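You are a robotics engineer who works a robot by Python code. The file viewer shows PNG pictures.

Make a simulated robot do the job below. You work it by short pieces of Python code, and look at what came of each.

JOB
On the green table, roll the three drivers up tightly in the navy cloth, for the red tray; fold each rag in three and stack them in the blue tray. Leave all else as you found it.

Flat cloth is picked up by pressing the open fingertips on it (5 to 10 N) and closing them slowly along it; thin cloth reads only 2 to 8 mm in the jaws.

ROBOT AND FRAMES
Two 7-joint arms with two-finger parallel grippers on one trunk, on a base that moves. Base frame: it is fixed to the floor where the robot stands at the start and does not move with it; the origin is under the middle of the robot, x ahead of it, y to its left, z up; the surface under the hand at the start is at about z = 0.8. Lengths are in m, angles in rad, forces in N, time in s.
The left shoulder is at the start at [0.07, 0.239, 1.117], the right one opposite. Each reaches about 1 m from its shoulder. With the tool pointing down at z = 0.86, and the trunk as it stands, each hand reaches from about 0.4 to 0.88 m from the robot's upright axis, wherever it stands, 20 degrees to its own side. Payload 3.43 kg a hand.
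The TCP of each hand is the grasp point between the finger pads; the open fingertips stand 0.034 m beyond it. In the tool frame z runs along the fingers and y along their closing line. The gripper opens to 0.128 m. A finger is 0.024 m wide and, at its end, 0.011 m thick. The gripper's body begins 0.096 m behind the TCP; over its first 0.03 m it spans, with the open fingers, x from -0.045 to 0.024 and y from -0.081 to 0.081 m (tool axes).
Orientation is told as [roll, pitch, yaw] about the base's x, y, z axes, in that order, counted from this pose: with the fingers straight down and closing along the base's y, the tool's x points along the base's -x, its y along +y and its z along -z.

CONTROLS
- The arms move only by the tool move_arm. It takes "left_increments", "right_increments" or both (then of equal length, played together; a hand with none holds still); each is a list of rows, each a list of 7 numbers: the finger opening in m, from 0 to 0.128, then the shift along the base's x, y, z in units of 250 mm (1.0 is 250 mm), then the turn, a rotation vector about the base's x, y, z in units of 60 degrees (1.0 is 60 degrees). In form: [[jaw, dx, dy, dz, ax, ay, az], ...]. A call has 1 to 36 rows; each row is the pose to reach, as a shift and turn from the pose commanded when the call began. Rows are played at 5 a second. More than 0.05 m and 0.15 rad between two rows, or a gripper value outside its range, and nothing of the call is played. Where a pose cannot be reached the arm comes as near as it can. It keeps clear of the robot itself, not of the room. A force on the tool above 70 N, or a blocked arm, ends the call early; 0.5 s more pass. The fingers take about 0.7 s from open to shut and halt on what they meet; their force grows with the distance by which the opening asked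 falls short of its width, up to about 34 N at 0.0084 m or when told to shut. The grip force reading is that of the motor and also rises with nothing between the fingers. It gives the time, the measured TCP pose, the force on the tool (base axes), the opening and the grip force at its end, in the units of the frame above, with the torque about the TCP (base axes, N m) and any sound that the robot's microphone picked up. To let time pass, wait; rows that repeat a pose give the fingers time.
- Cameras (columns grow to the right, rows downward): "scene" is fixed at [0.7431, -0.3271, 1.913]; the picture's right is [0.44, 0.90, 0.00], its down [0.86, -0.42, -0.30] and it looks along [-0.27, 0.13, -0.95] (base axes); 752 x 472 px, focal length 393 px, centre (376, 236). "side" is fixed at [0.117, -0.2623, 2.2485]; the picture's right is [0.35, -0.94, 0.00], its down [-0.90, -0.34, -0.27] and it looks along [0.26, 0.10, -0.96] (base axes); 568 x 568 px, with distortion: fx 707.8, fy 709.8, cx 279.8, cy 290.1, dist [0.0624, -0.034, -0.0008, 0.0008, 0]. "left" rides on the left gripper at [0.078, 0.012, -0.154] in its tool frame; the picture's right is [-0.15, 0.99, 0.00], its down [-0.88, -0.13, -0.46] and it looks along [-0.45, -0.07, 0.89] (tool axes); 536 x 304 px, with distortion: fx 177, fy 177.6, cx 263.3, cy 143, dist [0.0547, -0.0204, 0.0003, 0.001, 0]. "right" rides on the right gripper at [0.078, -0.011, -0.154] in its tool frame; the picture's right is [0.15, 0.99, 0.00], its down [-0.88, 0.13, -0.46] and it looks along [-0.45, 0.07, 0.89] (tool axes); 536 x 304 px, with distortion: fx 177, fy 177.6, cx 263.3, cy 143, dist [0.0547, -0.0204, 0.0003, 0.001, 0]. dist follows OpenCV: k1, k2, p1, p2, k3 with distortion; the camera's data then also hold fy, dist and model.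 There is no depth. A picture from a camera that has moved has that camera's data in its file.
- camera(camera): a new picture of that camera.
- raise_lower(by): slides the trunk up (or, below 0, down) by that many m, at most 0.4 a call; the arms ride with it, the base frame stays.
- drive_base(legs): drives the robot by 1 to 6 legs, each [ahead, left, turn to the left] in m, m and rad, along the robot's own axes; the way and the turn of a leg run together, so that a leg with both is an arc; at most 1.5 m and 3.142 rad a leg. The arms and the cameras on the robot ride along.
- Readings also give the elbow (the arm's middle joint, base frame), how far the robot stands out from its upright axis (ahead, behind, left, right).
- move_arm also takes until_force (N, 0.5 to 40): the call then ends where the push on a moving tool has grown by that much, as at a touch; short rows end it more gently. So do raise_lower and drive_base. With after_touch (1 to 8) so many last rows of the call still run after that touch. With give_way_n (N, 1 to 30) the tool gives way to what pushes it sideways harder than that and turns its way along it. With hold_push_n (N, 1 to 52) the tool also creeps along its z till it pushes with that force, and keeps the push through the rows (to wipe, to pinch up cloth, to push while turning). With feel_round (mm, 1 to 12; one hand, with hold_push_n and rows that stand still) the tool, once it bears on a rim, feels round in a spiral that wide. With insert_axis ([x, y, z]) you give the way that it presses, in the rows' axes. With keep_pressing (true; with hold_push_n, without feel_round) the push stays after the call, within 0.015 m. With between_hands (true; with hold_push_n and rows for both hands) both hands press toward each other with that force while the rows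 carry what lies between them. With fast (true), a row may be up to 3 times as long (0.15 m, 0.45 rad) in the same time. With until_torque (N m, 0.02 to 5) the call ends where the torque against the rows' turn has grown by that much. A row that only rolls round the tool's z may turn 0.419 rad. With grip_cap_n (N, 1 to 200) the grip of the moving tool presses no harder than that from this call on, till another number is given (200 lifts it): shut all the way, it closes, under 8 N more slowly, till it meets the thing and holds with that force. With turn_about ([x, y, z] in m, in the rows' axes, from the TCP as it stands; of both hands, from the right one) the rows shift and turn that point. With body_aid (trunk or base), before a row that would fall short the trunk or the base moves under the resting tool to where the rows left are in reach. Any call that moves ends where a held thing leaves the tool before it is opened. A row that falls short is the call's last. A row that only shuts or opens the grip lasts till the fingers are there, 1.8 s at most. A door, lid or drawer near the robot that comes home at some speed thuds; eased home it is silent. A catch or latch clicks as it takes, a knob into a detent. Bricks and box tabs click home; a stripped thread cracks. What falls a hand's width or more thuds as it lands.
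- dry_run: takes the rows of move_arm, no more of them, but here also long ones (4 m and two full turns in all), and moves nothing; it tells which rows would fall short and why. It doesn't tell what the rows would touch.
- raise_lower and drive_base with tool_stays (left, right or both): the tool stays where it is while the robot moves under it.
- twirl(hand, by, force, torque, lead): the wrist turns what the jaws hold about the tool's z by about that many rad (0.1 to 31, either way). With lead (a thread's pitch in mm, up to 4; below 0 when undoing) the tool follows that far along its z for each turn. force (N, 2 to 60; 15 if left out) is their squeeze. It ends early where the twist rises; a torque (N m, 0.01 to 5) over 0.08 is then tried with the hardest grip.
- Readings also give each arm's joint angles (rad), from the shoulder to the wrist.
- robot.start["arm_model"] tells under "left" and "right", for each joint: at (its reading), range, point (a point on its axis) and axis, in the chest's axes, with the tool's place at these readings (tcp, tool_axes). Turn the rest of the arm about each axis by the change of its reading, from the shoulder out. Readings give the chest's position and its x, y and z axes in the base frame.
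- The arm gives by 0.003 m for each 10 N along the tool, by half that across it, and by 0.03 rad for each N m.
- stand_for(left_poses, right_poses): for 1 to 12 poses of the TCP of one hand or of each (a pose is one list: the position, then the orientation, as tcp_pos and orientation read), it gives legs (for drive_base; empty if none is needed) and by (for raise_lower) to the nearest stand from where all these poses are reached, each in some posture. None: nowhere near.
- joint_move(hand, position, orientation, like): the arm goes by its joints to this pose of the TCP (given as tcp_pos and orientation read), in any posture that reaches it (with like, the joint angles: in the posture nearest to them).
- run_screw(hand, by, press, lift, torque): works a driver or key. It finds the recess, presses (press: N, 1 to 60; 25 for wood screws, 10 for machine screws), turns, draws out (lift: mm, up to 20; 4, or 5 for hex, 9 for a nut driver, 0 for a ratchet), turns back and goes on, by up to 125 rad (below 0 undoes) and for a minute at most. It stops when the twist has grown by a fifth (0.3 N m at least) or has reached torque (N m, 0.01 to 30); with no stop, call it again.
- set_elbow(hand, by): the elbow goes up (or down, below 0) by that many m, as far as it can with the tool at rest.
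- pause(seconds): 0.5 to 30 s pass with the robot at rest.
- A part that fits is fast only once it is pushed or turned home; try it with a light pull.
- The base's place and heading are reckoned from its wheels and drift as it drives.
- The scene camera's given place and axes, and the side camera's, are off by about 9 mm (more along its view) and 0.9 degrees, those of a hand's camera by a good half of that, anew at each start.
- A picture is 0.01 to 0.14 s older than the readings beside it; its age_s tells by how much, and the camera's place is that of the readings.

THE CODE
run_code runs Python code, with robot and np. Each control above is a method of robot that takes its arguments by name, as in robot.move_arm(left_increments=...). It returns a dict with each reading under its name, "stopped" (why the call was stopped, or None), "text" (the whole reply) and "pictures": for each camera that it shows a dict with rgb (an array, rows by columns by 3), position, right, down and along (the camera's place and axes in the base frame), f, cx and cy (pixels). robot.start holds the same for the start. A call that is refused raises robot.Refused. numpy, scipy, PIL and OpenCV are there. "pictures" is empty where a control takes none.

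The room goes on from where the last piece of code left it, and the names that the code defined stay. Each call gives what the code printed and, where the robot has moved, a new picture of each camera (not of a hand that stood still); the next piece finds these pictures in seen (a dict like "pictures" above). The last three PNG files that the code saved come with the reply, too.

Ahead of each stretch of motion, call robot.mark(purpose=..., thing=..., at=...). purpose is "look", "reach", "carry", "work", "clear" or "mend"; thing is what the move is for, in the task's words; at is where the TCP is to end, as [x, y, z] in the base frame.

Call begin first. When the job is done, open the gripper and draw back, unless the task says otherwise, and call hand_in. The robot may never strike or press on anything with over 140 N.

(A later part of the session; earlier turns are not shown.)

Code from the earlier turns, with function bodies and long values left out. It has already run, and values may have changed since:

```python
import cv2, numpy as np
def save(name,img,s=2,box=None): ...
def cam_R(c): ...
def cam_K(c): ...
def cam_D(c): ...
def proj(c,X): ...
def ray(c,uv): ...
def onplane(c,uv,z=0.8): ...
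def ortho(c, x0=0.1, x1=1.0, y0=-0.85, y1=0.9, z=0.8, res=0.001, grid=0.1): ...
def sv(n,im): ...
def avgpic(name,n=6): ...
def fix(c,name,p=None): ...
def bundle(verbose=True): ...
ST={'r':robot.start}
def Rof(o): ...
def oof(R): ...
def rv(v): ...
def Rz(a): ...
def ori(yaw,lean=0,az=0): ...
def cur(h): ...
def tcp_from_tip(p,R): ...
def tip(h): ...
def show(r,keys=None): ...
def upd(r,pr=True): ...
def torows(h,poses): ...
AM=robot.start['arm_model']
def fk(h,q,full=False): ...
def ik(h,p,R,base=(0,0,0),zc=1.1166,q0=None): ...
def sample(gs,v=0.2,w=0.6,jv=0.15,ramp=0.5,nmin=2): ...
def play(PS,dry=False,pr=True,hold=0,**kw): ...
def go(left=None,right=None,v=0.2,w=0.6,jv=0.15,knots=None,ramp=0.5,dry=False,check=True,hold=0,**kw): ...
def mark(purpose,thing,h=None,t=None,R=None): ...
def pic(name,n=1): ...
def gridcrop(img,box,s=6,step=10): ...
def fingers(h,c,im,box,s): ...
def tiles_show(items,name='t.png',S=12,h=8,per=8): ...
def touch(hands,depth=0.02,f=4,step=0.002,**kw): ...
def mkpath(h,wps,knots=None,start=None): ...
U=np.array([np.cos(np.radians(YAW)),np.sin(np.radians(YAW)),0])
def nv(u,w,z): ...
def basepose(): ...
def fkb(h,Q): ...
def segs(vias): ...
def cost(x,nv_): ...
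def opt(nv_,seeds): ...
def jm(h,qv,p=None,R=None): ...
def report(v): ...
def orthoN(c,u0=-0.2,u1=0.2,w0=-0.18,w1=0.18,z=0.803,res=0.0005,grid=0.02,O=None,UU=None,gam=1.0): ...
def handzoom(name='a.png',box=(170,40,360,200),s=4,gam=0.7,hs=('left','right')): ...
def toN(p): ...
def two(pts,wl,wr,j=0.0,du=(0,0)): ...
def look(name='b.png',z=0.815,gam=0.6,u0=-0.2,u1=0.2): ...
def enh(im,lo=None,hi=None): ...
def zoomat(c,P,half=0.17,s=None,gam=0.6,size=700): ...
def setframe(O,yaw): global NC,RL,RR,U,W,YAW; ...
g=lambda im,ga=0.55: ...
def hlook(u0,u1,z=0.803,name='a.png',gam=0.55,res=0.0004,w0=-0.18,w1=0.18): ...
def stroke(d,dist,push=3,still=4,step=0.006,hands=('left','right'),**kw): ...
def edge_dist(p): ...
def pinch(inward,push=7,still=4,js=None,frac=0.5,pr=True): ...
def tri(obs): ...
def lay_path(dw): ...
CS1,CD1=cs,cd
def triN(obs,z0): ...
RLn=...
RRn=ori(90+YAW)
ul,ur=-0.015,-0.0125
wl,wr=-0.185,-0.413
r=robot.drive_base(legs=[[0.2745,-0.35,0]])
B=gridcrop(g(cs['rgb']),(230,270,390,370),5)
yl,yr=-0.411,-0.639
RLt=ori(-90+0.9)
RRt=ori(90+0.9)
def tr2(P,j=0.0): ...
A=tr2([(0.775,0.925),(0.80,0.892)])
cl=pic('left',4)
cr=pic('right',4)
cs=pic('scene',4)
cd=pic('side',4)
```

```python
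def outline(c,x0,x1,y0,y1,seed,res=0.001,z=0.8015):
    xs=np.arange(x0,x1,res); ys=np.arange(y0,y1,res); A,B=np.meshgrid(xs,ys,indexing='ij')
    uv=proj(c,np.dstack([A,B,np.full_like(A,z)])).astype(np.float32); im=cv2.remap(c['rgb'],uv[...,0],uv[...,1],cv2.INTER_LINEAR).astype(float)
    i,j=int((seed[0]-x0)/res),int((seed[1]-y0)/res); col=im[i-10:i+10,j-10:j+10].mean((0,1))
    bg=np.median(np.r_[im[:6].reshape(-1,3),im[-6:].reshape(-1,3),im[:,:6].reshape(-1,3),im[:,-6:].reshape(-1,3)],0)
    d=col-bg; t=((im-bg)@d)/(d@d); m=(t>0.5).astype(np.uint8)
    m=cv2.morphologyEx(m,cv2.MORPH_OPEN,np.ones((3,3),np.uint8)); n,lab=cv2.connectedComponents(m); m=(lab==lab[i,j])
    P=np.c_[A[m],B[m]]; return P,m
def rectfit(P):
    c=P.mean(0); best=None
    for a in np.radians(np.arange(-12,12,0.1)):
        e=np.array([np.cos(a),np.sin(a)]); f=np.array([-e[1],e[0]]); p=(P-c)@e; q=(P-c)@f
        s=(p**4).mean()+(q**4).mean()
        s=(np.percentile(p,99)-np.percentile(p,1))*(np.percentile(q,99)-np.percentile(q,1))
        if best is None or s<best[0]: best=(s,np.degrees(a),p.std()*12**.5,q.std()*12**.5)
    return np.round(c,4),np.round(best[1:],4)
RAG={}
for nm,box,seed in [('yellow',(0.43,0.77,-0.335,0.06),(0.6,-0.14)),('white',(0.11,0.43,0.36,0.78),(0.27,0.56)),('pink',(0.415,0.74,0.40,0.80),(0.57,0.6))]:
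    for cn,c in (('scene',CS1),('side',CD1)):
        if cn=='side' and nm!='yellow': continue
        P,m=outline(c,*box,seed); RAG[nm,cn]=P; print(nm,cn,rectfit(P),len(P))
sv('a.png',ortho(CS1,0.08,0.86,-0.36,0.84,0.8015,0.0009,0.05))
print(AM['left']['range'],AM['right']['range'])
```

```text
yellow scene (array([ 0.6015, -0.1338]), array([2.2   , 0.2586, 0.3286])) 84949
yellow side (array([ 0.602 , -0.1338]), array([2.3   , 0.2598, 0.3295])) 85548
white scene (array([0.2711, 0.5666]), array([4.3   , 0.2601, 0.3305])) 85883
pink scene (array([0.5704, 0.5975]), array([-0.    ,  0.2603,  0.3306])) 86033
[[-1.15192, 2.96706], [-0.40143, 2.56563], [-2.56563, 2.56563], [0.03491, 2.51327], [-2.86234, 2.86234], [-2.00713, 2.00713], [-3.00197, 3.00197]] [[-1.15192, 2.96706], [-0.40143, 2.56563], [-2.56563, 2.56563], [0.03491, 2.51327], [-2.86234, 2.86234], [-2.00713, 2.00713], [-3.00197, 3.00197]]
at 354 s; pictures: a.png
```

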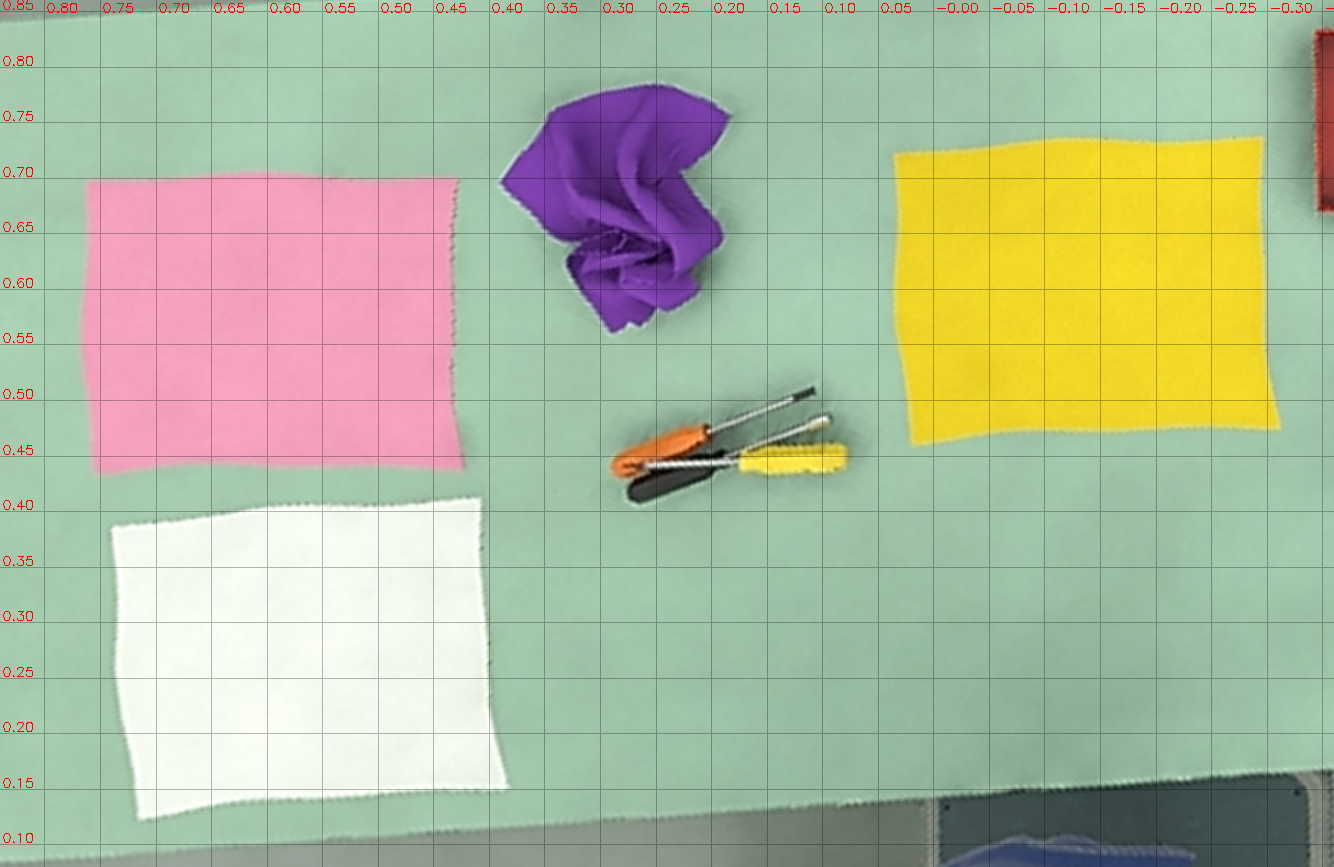

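```python
Q0={'left':np.array([1.42,0.5,-1.72,1.6,1.42,-1.36,-0.3]),'right':np.array([1.42,0.5,-1.72,1.6,1.42,-1.36,-0.3])}
def segd(a,b,c,d):
    s=np.linspace(0,1,12)[:,None]; A=a+(b-a)*s; B=c+(d-c)*s; return np.linalg.norm(A[:,None]-B[None],axis=2).min()
def evalpose(PL,PR,base,zc=1.2465,q7=None):
    out={}; pts={}
    for h,(t,R) in (('left',PL),('right',PR)):
        q0=Q0[h].copy()
        # guess of wrist roll from yaw
        yw=np.degrees(np.arctan2(-R[1,0],-R[0,0])-base[2]); ref=-87 if h=='left' else 93; dy=(yw-ref+180)%360-180
        q0[6]+=np.radians(dy)*(1 if h=='left' else -1)*SG[h]
        q,ep,er=ik(h,tcp_from_tip(t,R),R,base,zc,q0); rg=np.array(AM[h]['range'])
        m=np.minimum(q-rg[:,0],rg[:,1]-q); m[3]=min(q[3]-0.45,rg[3,1]-q[3])
        out[h]=(m.min()-ep*20-er,int(m.argmin())+1,q); p,Rr,P=fk(h,q,True); pts[h]=[P[1],P[3],P[5],p]
    L,R_=pts['left'],pts['right']
    cl=min(segd(L[i],L[i+1],R_[j],R_[j+1]) for i in range(3) for j in range(3))
    return out,cl,pts
SG={'left':1,'right':1}
for h,y0 in (('left',-87),('right',93)):
    for dy in (0,30):
        R=ori(y0+dy); print(h,dy,np.round(ik(h,tcp_from_tip(np.array([0.55,0.11 if h=='left' else -0.11,0.8]),R),R,(0,0,0),1.2465,Q0[h])[0],2))
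```

```text
left 0 [ 1.35  0.51 -1.77  1.82  1.31 -1.33 -0.16]
left 30 [ 1.31  0.52 -1.71  1.82  1.29 -1.37  0.35]
right 0 [ 1.36  0.51 -1.77  1.82  1.31 -1.32 -0.26]
right 30 [ 1.39  0.5  -1.82  1.82  1.33 -1.29 -0.78]
at 354 s; pictures: none, as the robot has not moved
```

```python
def pick_poses(C,a,ccw,z,half=0.106,off=0.061):
    ar=np.radians(a); e=np.array([np.cos(ar),np.sin(ar),0]); f=np.array([-e[1],e[0],0]); c=np.array([C[0],C[1],0.8+z])+f*(-off if ccw else off)
    if ccw: return (c+e*half,ori(a-180)),(c-e*half,ori(a))
    return (c-e*half,ori(a)),(c+e*half,ori(a+180))
TC=np.array([0.458,-0.588]); TY=3.2
def place_poses(dx,z,lean=0,half=0.106):
    ar=np.radians(TY); e=np.array([np.cos(ar),np.sin(ar),0]); f=np.array([-e[1],e[0],0]); c=np.array([TC[0],TC[1],0.8+z])+e*dx
    return (c+f*half,ori(TY-90,lean,TY)),(c-f*half,ori(TY+90,lean,TY))
def score(poses,base):
    m=9;cl=9;w=None
    for PL,PR in poses:
        o,c,_=evalpose(PL,PR,base); cl=min(cl,c)
        for h in o:
            if o[h][0]<m: m=o[h][0]; w=(h[0],o[h][1])
        if m<0: break
    return round(float(m),2),round(float(cl),2),w
place=[place_poses(0.035,0.008,-25),place_poses(-0.07,0.11),place_poses(0.05,0.31)]
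print('PLACE')
for x in (-0.15,-0.08,0.0):
    for y in (-0.45,-0.35,-0.2,-0.05,0.1):
        print(x,y,[(hd,)+s for hd in (0,-15,-30,-45) for s in [score(place,(x,y,np.radians(hd)))] if s[0]>0.1])
yp=[pick_poses((0.602,-0.134),2.3,True,z) for z in (0.0,0.31)]
print('YELLOW ccw')
for x in (-0.15,-0.08,0.0,0.037):
    for y in (-0.444,-0.35,-0.2,-0.05):
        print(x,y,[(hd,)+s for hd in (15,0,-15,-30) for s in [score(yp,(x,y,np.radians(hd)))] if s[0]>0.1])
```

```text
PLACE
-0.15 -0.45 [(0, 0.11, 0.21, ('l', 4))]
-0.15 -0.35 []
-0.15 -0.2 []
-0.15 -0.05 []
-0.15 0.1 []
-0.08 -0.45 [(0, 0.28, 0.21, ('r', 6)), (-15, 0.31, 0.21, ('r', 6))]
-0.08 -0.35 [(0, 0.22, 0.21, ('l', 2)), (-15, 0.29, 0.21, ('r', 6))]
-0.08 -0.2 []
-0.08 -0.05 []
-0.08 0.1 []
0.0 -0.45 [(-15, 0.15, 0.21, ('l', 4))]
0.0 -0.35 [(0, 0.11, 0.21, ('r', 4)), (-15, 0.28, 0.21, ('r', 4)), (-30, 0.19, 0.21, ('l', 4))]
0.0 -0.2 [(-15, 0.24, 0.21, ('r', 6)), (-30, 0.28, 0.21, ('r', 6))]
0.0 -0.05 []
0.0 0.1 []
YELLOW ccw
-0.15 -0.444 []
-0.15 -0.35 []
-0.15 -0.2 []
-0.15 -0.05 []
-0.08 -0.444 []
-0.08 -0.35 [(0, 0.22, 0.1, ('l', 4))]
-0.08 -0.2 [(-15, 0.27, 0.16, ('l', 6))]
-0.08 -0.05 [(-30, 0.26, 0.18, ('l', 6))]
0.0 -0.444 [(15, 0.28, 0.1, ('l', 6)), (0, 0.11, 0.13, ('r', 2))]
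0.0 -0.35 [(15, 0.28, 0.12, ('l', 6)), (0, 0.28, 0.15, ('l', 6))]
0.0 -0.2 [(0, 0.29, 0.17, ('l', 6)), (-15, 0.28, 0.19, ('l', 6))]
0.0 -0.05 [(-15, 0.29, 0.19, ('l', 6)), (-30, 0.27, 0.2, ('l', 6))]
0.037 -0.444 [(15, 0.29, 0.12, ('l', 6)), (0, 0.12, 0.15, ('r', 2))]
0.037 -0.35 [(15, 0.29, 0.14, ('l', 6)), (0, 0.29, 0.17, ('l', 6))]
0.037 -0.2 [(15, 0.16, 0.15, ('l', 2)), (0, 0.3, 0.18, ('l', 6)), (-15, 0.29, 0.2, ('l', 6)), (-30, 0.14, 0.21, ('r', 2))]
0.037 -0.05 [(0, 0.19, 0.18, ('l', 2)), (-15, 0.3, 0.2, ('l', 6)), (-30, 0.28, 0.21, ('l', 6))]
at 354 s; pictures: none, as the robot has not moved
```

```python
print('both')
for x in (-0.04,-0.02,0.0):
    for y in (-0.3,-0.25,-0.2):
        print(x,y,[(hd,s,score(yp,(x,y,np.radians(hd)))) for hd in (-10,-17,-24) for s in [score(place,(x,y,np.radians(hd)))] if s[0]>0.2])
for nm,C,a in (('white',(0.271,0.5666),4.3),('pink',(0.5704,0.5975),0.0)):
    pp=[pick_poses(C,a,False,z) for z in (0.0,0.31)]
    print(nm,'cw')
    for x in (-0.2,-0.1,-0.02):
        for y in (-0.1,0.05,0.2,0.35,0.5):
            o=[(hd,)+s for hd in (20,40,60,75) for s in [score(pp,(x,y,np.radians(hd)))] if s[0]>0.15 and s[1]>0.16]
            if o: print(x,y,o)
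```

```text
both
-0.04 -0.3 [(-10, (0.26, 0.21, ('r', 6)), (0.23, 0.16, ('r', 2))), (-17, (0.28, 0.21, ('r', 6)), (0.09, 0.17, ('r', 2))), (-24, (0.29, 0.21, ('r', 6)), (-0.27, 0.2, ('r', 2)))]
-0.04 -0.25 [(-10, (0.25, 0.21, ('r', 6)), (0.28, 0.16, ('l', 6))), (-17, (0.27, 0.21, ('r', 6)), (0.21, 0.17, ('r', 2))), (-24, (0.28, 0.21, ('r', 6)), (0.06, 0.18, ('r', 2)))]
-0.04 -0.2 [(-17, (0.26, 0.21, ('r', 6)), (0.27, 0.18, ('l', 6)))]
-0.02 -0.3 [(-10, (0.26, 0.21, ('r', 6)), (0.25, 0.17, ('r', 2))), (-17, (0.28, 0.21, ('r', 6)), (0.11, 0.17, ('r', 2))), (-24, (0.3, 0.21, ('r', 6)), (-0.17, 0.2, ('r', 2)))]
-0.02 -0.25 [(-10, (0.24, 0.21, ('r', 6)), (0.28, 0.17, ('l', 6))), (-17, (0.27, 0.21, ('r', 6)), (0.22, 0.18, ('r', 2))), (-24, (0.28, 0.21, ('r', 6)), (0.08, 0.19, ('r', 2)))]
-0.02 -0.2 [(-17, (0.25, 0.21, ('r', 6)), (0.27, 0.18, ('l', 6))), (-24, (0.27, 0.21, ('r', 6)), (0.2, 0.19, ('r', 2)))]
0.0 -0.3 [(-10, (0.26, 0.21, ('r', 6)), (0.26, 0.17, ('r', 2))), (-17, (0.28, 0.21, ('r', 6)), (0.12, 0.18, ('r', 2))), (-24, (0.3, 0.21, ('r', 6)), (-0.08, 0.2, ('r', 2)))]
0.0 -0.25 [(-10, (0.24, 0.21, ('r', 6)), (0.28, 0.18, ('l', 6))), (-17, (0.27, 0.21, ('r', 6)), (0.24, 0.19, ('r', 2))), (-24, (0.28, 0.21, ('r', 6)), (0.1, 0.19, ('r', 2)))]
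0.0 -0.2 [(-17, (0.25, 0.21, ('r', 6)), (0.28, 0.19, ('l', 6))), (-24, (0.27, 0.21, ('r', 6)), (0.22, 0.2, ('r', 2)))]
white cw
-0.2 0.05 [(60, 0.23, 0.21, ('r', 4))]
-0.2 0.2 [(40, 0.29, 0.21, ('r', 6)), (60, 0.26, 0.21, ('r', 6))]
-0.2 0.35 [(20, 0.27, 0.21, ('l', 4)), (40, 0.3, 0.21, ('r', 6)), (60, 0.23, 0.21, ('r', 6))]
-0.2 0.5 [(20, 0.33, 0.21, ('r', 6)), (40, 0.28, 0.21, ('r', 6))]
-0.1 0.05 [(60, 0.28, 0.21, ('r', 6)), (75, 0.26, 0.21, ('r', 6))]
-0.1 0.2 [(40, 0.31, 0.21, ('r', 6)), (60, 0.29, 0.21, ('r', 6)), (75, 0.24, 0.21, ('r', 6))]
-0.1 0.35 [(40, 0.23, 0.21, ('l', 4)), (60, 0.29, 0.21, ('r', 6)), (75, 0.19, 0.21, ('r', 6))]
-0.1 0.5 [(40, 0.27, 0.21, ('l', 4))]
-0.02 0.05 [(60, 0.29, 0.21, ('r', 6)), (75, 0.27, 0.21, ('r', 6))]
-0.02 0.2 [(40, 0.16, 0.21, ('l', 4)), (60, 0.32, 0.21, ('r', 6)), (75, 0.28, 0.21, ('r', 6))]
-0.02 0.35 [(60, 0.23, 0.21, ('l', 4))]
pink cw
-0.1 0.35 [(40, 0.24, 0.18, ('r', 4))]
-0.02 0.35 [(40, 0.27, 0.2, ('r', 6))]
-0.02 0.5 [(20, 0.29, 0.2, ('r', 6)), (40, 0.25, 0.21, ('l', 2))]
at 354 s; pictures: none, as the robot has not moved
```

```python
def pairw(wps):
    """wps: (x,y,z,phi,half,lean,jaw); phi = direction from right to left hand"""
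    L=[];R=[]
    for x,y,z,ph,hf,le,j in wps:
        d=np.array([np.cos(np.radians(ph)),np.sin(np.radians(ph)),0]); c=np.array([x,y,z])
        L.append((c+d*hf,ori(ph-180,le,ph-90),j)); R.append((c-d*hf,ori(ph,le,ph-90),j))
    return dict(left=L,right=R)
def leg_to(x,y,hd):
    bx,by,bh=ST['r']['robot x, y, heading']; dth=np.radians(hd)-bh
    d=Rz(-bh)[:2,:2]@np.array([x-bx,y-by])
    # a leg with way and turn is an arc: invert it
    if abs(dth)>1e-4:
        s,c=np.sin(dth)/dth,(1-np.cos(dth))/dth; d=np.linalg.solve(np.array([[s,-c],[c,s]]),d)
    return [float(d[0]),float(d[1]),float(dth)]
def pre(p,ph,stand):
    """where a pair pose for the coming stand lies while the base is still here"""
    bx,by,bh=ST['r']['robot x, y, heading']; th=bh-np.radians(stand[2])
    q=Rz(th)[:2,:2]@(np.array(p[:2])-np.array(stand[:2]))+np.array([bx,by]); return q[0],q[1],ph+np.degrees(th)
S1=(-0.02,-0.22,-15)
ay=2.3; cy=np.array([0.602,-0.134])-0.061*np.array([-np.sin(np.radians(ay)),np.cos(np.radians(ay))])
x_,y_,ph_=pre(cy,ay,S1); print(x_,y_,ph_)
mark('clear','tool roll',t=np.array([0.72,-0.639,0.90]),R=RRt)
PS={h:[(cur(h)[0],cur(h)[1],0.03)]*2 for h in ('left','right')}
play(PS,pr=False)
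W_=pairw([(0.719,-0.525,0.86,90.9,0.114,0,0.03),(0.70,-0.47,0.915,78,0.113,0,0.03),(0.665,-0.36,0.92,48,0.11,0,0.03),(x_,y_,0.90,ph_,0.106,0,0.03)])
mark('reach','yellow rag',t=np.array([0.498,-0.199,0.804]),R=ori(ay))
go(**W_,v=0.18,w=0.6)
cs=pic('scene',4); cd=pic('side',4)
sv('b.png',np.hstack([ortho(c,0.65,0.85,-0.72,-0.33,0.818,0.0005,0.02) for c in (cs,cd)]))
```

```text
0.6314072741523222 -0.2517331554655399 17.930253574643906
dry 18 every row is in reach
stopped: None clock 359.5
left tip [ 0.7322 -0.2184  0.8998] ori [   0.1   -0.3 -161.9] F [-0.8, -0.2, 0.7] w 0.0297 gf 0.0 q [1.531, 0.572, -1.7, 1.412, 1.56, -1.414, -1.993] elb [0.48, 0.005, 1.226]
right tip [ 0.5309 -0.2848  0.8999] ori [-0.5 -0.1 18.2] F [0.4, 0.2, 0.5] w 0.03 gf 0.2 q [1.496, -0.059, -1.681, 1.616, 1.482, -1.477, 1.377] elb [0.533, -0.62, 1.21]
left joints allow a turn about the tool's z of: [0.873, -4.887] | right joints allow a turn about the tool's z of: [1.571, -4.363] | trunk travel left (down, up): [-0.727, 0.213] | robot x, y, heading: [0.0368, -0.4441, 0.011] | stands out: [0.8, 0.3, 0.52, 0.3] | chest position: [0.0431, -0.4421, 1.2453]
at 359 s; pictures: scene, right, left, side, b.png
```

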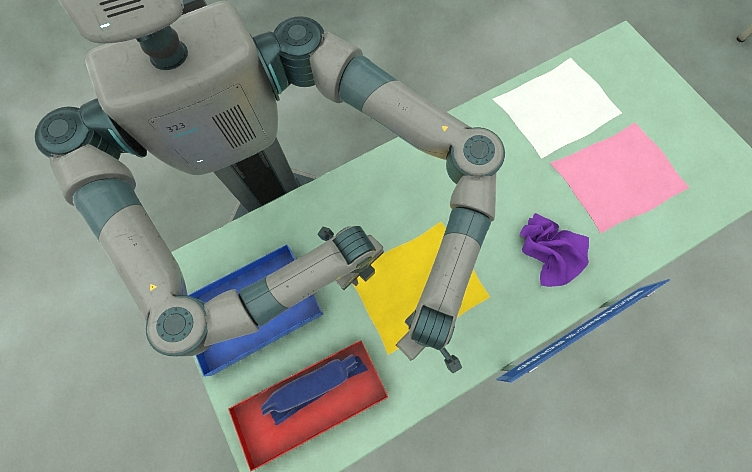

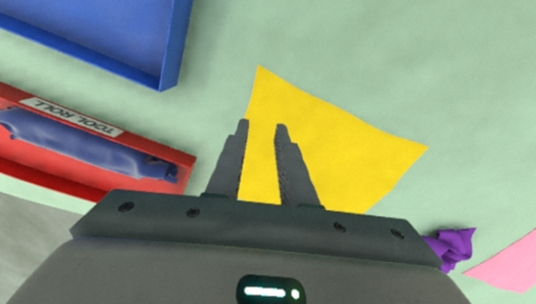

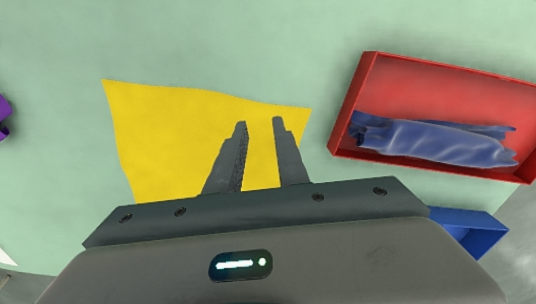

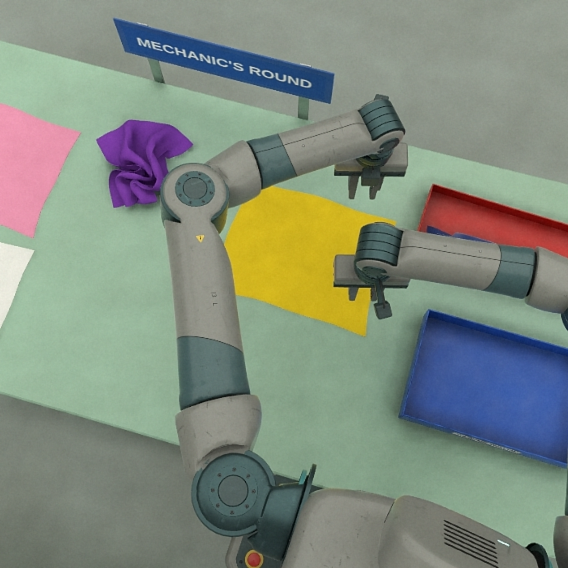

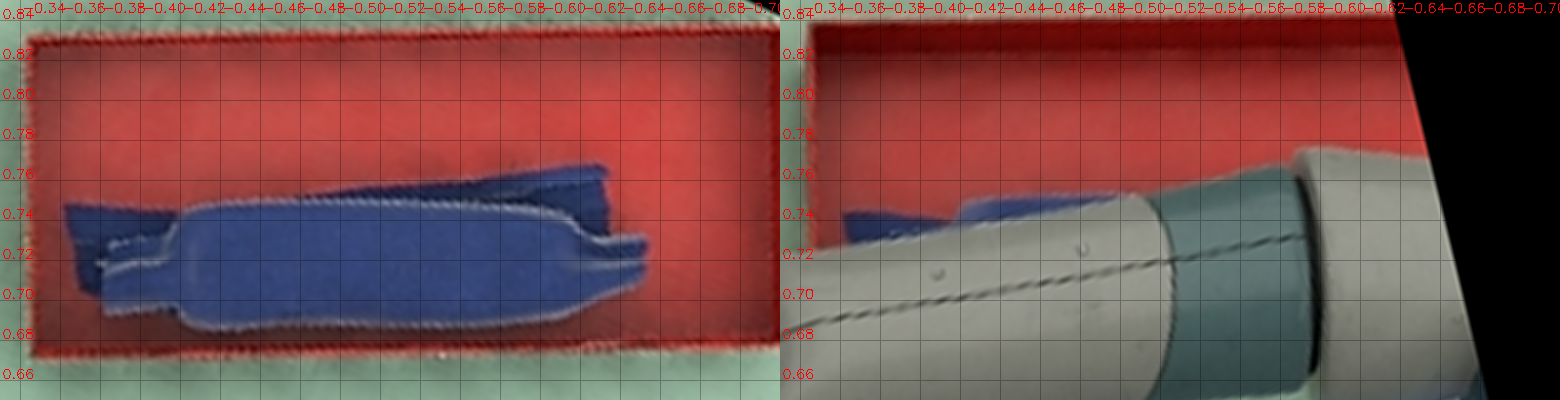

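```python
cl=pic('left',8); cr=pic('right',8)
sv('a.png',np.vstack([cv2.resize(g(cl['rgb'][85:185,335:535]),None,fx=7,fy=7,interpolation=cv2.INTER_CUBIC),cv2.resize(g(cr['rgb'][95:195,0:200]),None,fx=7,fy=7,interpolation=cv2.INTER_CUBIC)]))
print(leg_to(*S1))
```

```text
[-0.08464469390480682, 0.2159051212520644, -0.2727993877991494]
at 359 s; pictures: a.png
```

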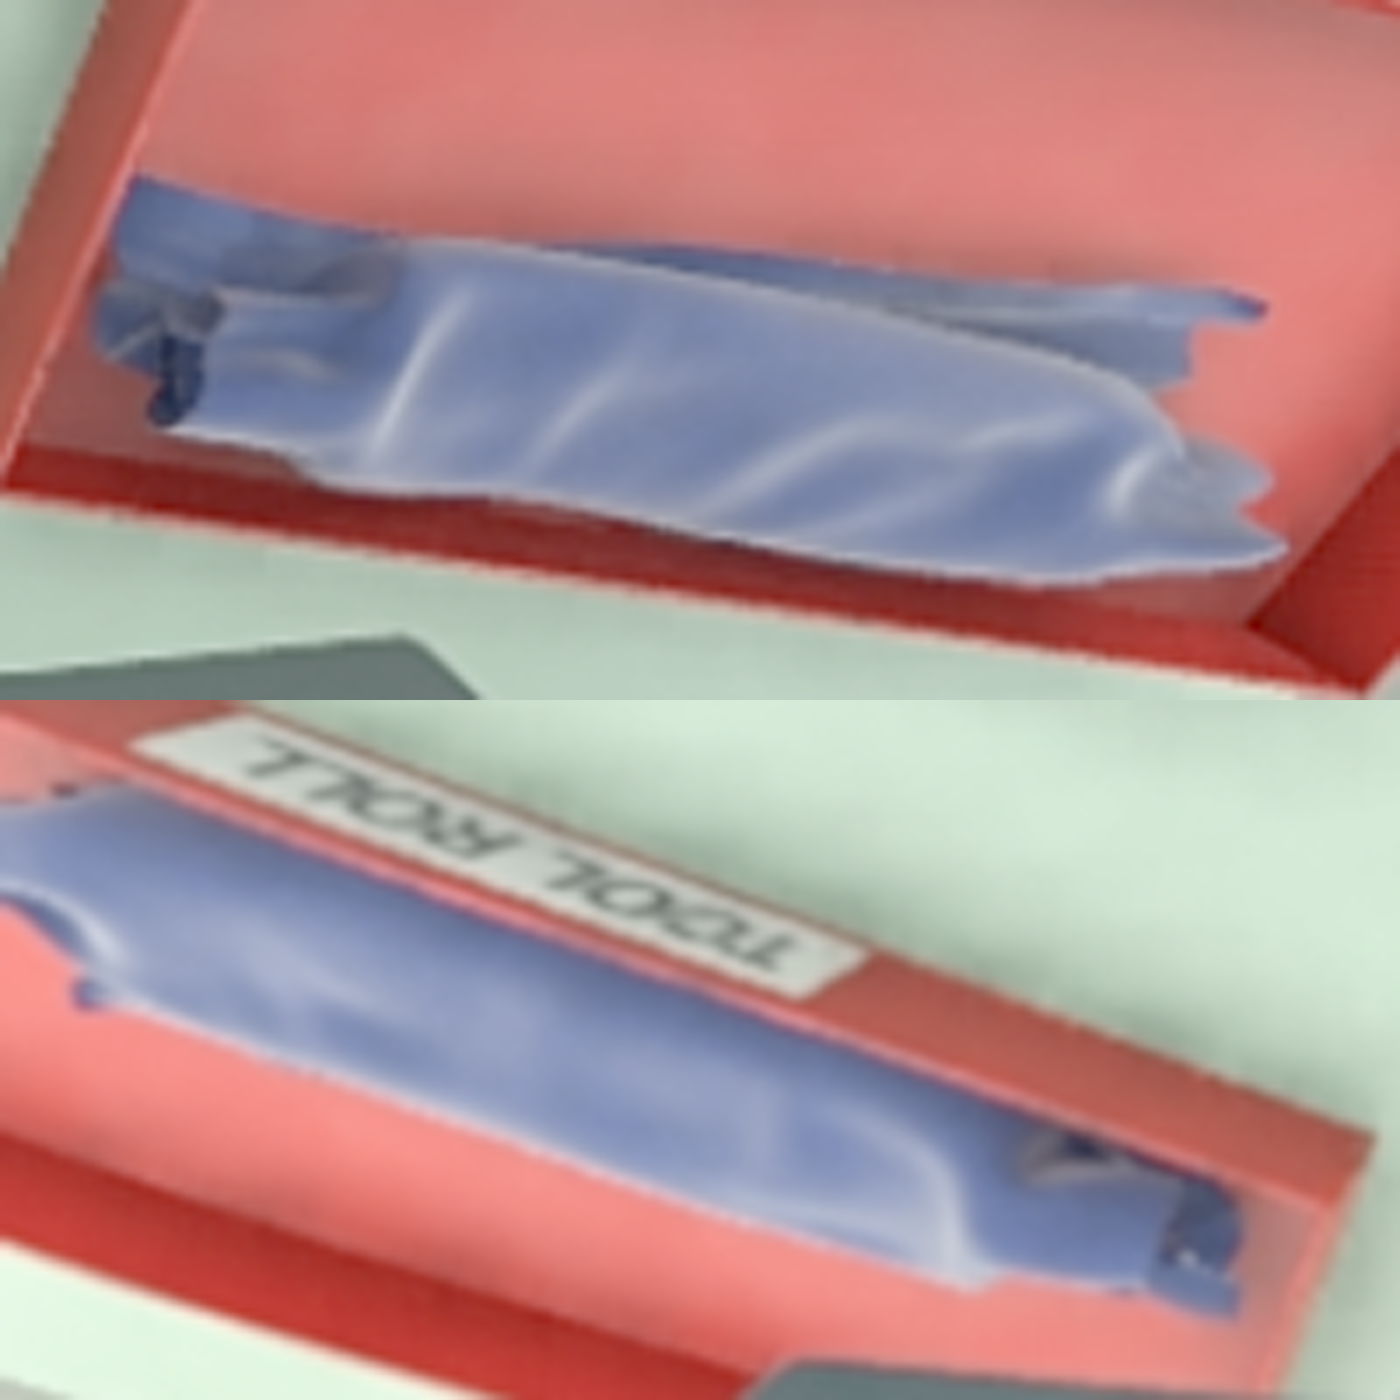

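```python
r=robot.drive_base(legs=[leg_to(*S1)]); upd(r)
cl=pic('left',4); cr=pic('right',4)
def ortho_pts(c,box,z,res,pts=(),grid=0.05,col=(0,0,255)):
    x0,x1,y0,y1=box; im=np.ascontiguousarray(ortho(c,x0,x1,y0,y1,z,res,grid))
    for p in pts: cv2.circle(im,(int(round((y1-p[1])/res)),int(round((x1-p[0])/res))),1,col,-1)
    return im
def contour(P,res=0.001):
    o=P.min(0)-0.005; I=np.round((P-o)/res).astype(int); m=np.zeros(I.max(0)+6,np.uint8); m[I[:,0],I[:,1]]=1
    c=max(cv2.findContours(m,cv2.RETR_EXTERNAL,cv2.CHAIN_APPROX_NONE)[0],key=len)[:,0,::-1]; return c*res+o
CY=contour(RAG['yellow','side'])
sv('a.png',np.hstack([ortho_pts(c,(0.42,0.78,-0.36,0.08),0.8015,0.0006,CY[::8]) for c in (cl,cr)]))
```

```text
stopped: None clock 362.0
left tip [ 0.709  -0.1799  0.8999] ori [   0.1   -0.3 -176.9] F [-1.4, 0.4, -0.1] w 0.0297 gf 0.1 q [1.531, 0.571, -1.7, 1.412, 1.56, -1.414, -1.993] elb [0.523, 0.102, 1.226]
right tip [ 0.4973 -0.1916  0.8994] ori [-0.3  0.   3.2] F [0.0, 0.4, 0.4] w 0.03 gf 0.0 q [1.494, -0.056, -1.681, 1.618, 1.482, -1.475, 1.375] elb [0.412, -0.517, 1.209]
trunk travel left (down, up): [-0.726, 0.214] | robot x, y, heading: [-0.0242, -0.2151, -0.256] | stands out: [0.8, 0.3, 0.52, 0.3] | chest position: [-0.0145, -0.2165, 1.2453]
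at 362 s; pictures: scene, right, left, side, a.png
```

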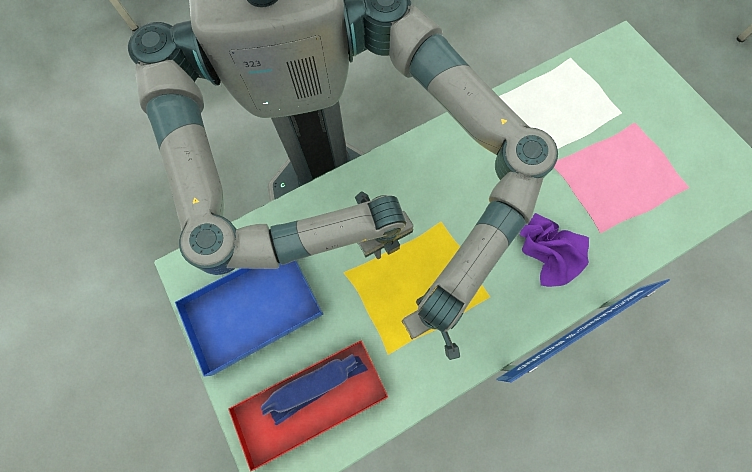

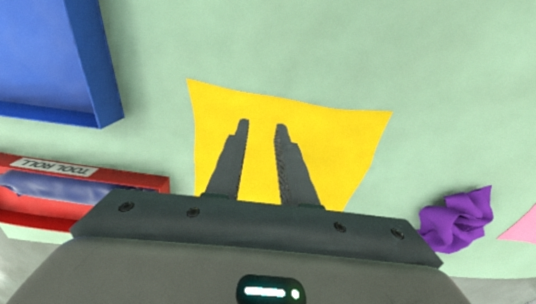

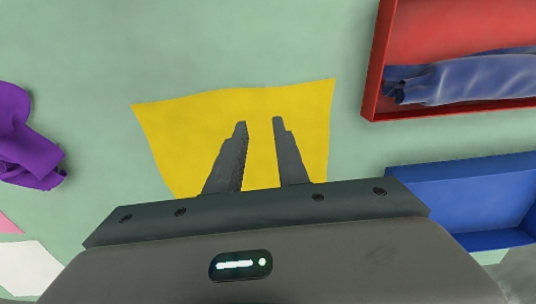

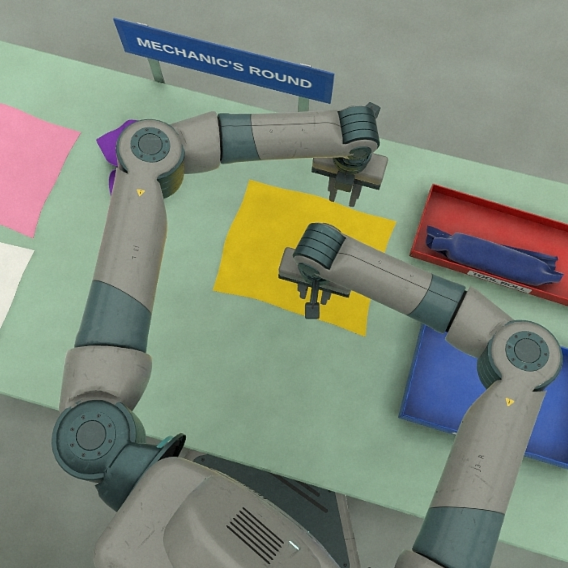

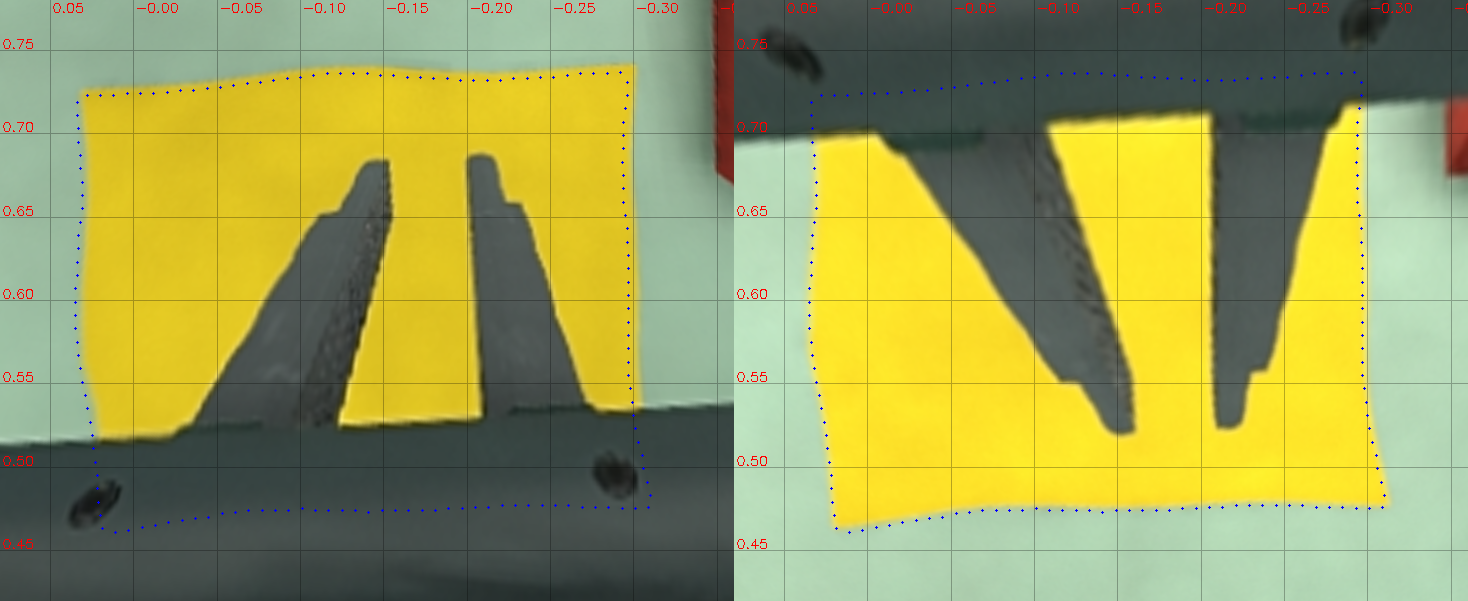

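```python
def pinch_line(c,ph,half=0.106,j=0.03,z=0.804,push=6.5):
    go(**pairw([(c[0],c[1],z+0.025,ph,half,0,j),(c[0],c[1],z,ph,half,0,j)]),v=0.1,pr=False)
    js=[x for x in np.arange(j-0.006,0.0125,-0.006)]+[0.0]
    return pinch({'left':U,'right':U},push=push,still=3,js=js,frac=0.0)
def tray(ξ,dy=0.0):
    ar=np.radians(TY); return TC+ξ*np.array([np.cos(ar),np.sin(ar)])+dy*np.array([-np.sin(ar),np.cos(ar)])
c=np.array([0.606,-0.195])
r=pinch_line(c,2.3)
handzoom('a.png',box=(150,60,380,190),s=4,gam=0.9)
```

```text
dry 8 every row is in reach
stopped: None clock 370.7
left tip [ 0.7108 -0.1909  0.8016] ori [   0.2   -0.1 -177.8] F [-4.2, 0.3, 6.3] w 0.0025 gf 15.0 q [1.386, 0.506, -1.724, 1.293, 1.478, -1.29, -2.04] elb [0.522, 0.077, 1.169]
right tip [ 0.5011 -0.1985  0.8017] ori [ 0.2 -0.3  2.3] F [3.0, 1.0, 6.3] w 0.0022 gf 24.2 q [1.346, -0.052, -1.77, 1.536, 1.342, -1.375, 1.34] elb [0.402, -0.516, 1.145]
left joints allow a turn about the tool's z of: [0.873, -5.061] | right joints allow a turn about the tool's z of: [1.745, -4.363] | trunk travel left (down, up): [-0.726, 0.214] | robot x, y, heading: [-0.0242, -0.2151, -0.256] | stands out: [0.8, 0.3, 0.5, 0.3] | chest position: [-0.0162, -0.2161, 1.2455]
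at 371 s; pictures: scene, right, left, side, a.png
```

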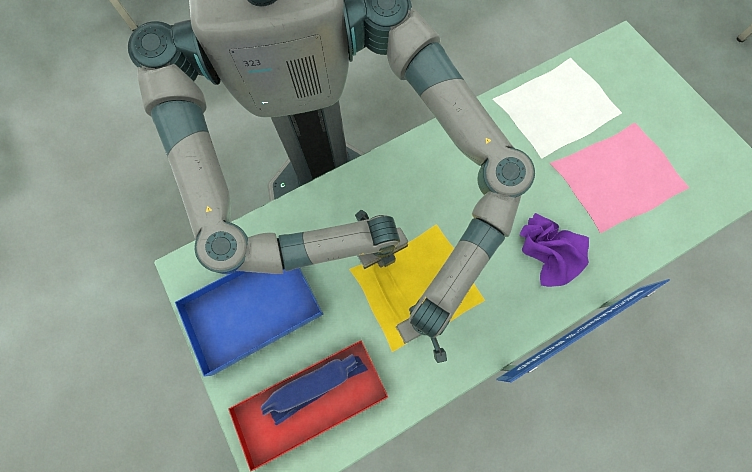

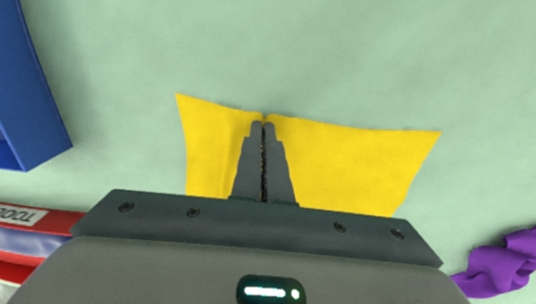

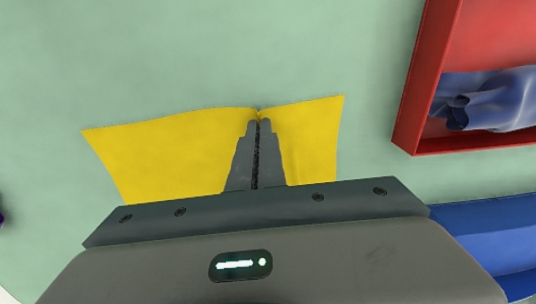

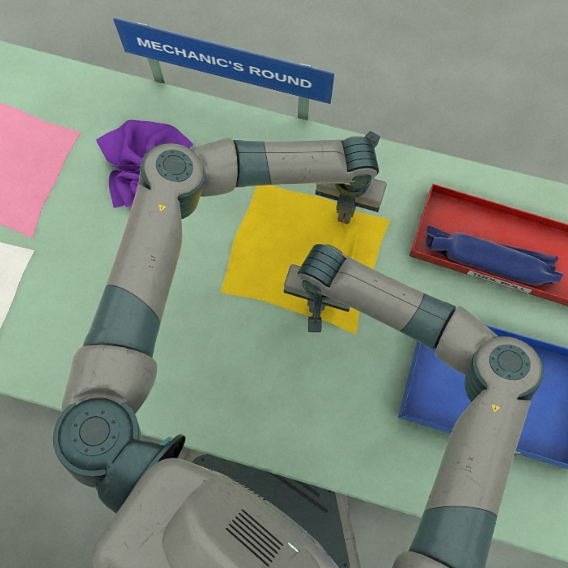

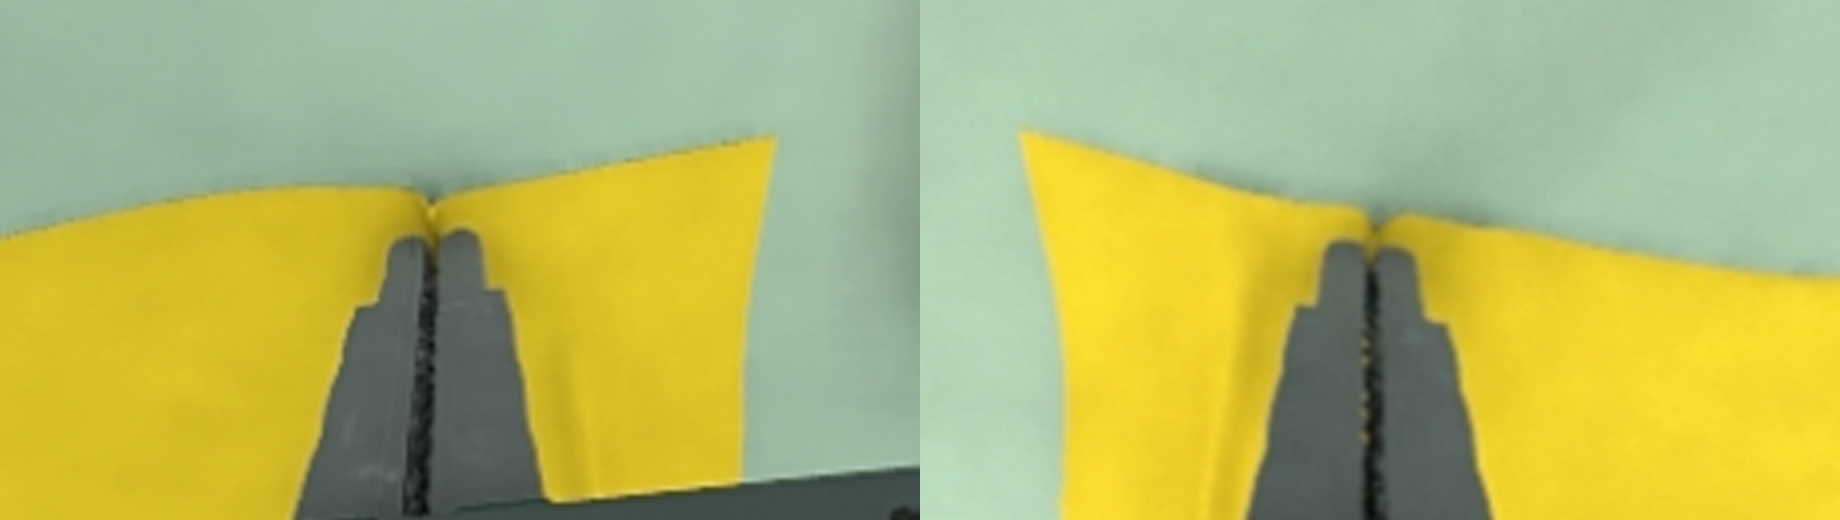

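```python
HF=0.1043; XA=0.051
e=tray(XA+0.02); pe=tray(XA-0.016)
mark('carry','yellow rag',t=np.array([pe[0]+0.006,pe[1]-HF,0.812]),R=ori(93.2,-25,3.2))
go(**pairw([(0.606,-0.195,0.90,2.3,HF,0,0),(0.605,-0.20,1.02,4,HF,0,0),(0.59,-0.27,1.09,24,HF,0,0),(0.557,-0.43,1.10,60,HF,0,0),(e[0],e[1],1.085,93.2,HF,0,0)]),v=0.16,w=0.5,ramp=0.9)
cl=pic('left',4); cr=pic('right',4)
sv('a.png',np.hstack([ortho(c,0.30,0.62,-0.80,-0.38,0.855,0.0006,0.02) for c in (cl,cr)]))
handzoom('b.png',box=(190,40,340,200),s=5,gam=0.9)
```

```text
dry 30 every row is in reach
stopped: None clock 377.2
left tip [ 0.5234 -0.4812  1.0822] ori [ -0.3   0.1 -86.9] F [-0.6, -1.9, 0.2] w 0.0025 gf 13.8 q [1.829, -0.009, -1.644, 1.356, 1.84, -1.552, 0.089] elb [0.499, -0.14, 1.353]
right tip [ 0.5337 -0.6901  1.0816] ori [ 0.1  0.3 93.3] F [0.2, 2.9, -0.3] w 0.0022 gf 23.9 q [1.667, 0.796, -1.424, 1.557, 1.627, -1.787, -1.108] elb [0.227, -0.82, 1.281]
left joints allow a turn about the tool's z of: [2.967, -3.316] | right joints allow a turn about the tool's z of: [4.014, -1.745] | trunk travel left (down, up): [-0.726, 0.214] | robot x, y, heading: [-0.0242, -0.2151, -0.256] | stands out: [0.72, 0.3, 0.3, 0.6] | chest position: [-0.0155, -0.2196, 1.2455]
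at 378 s; pictures: scene, right, left, side, a.png, b.png
```

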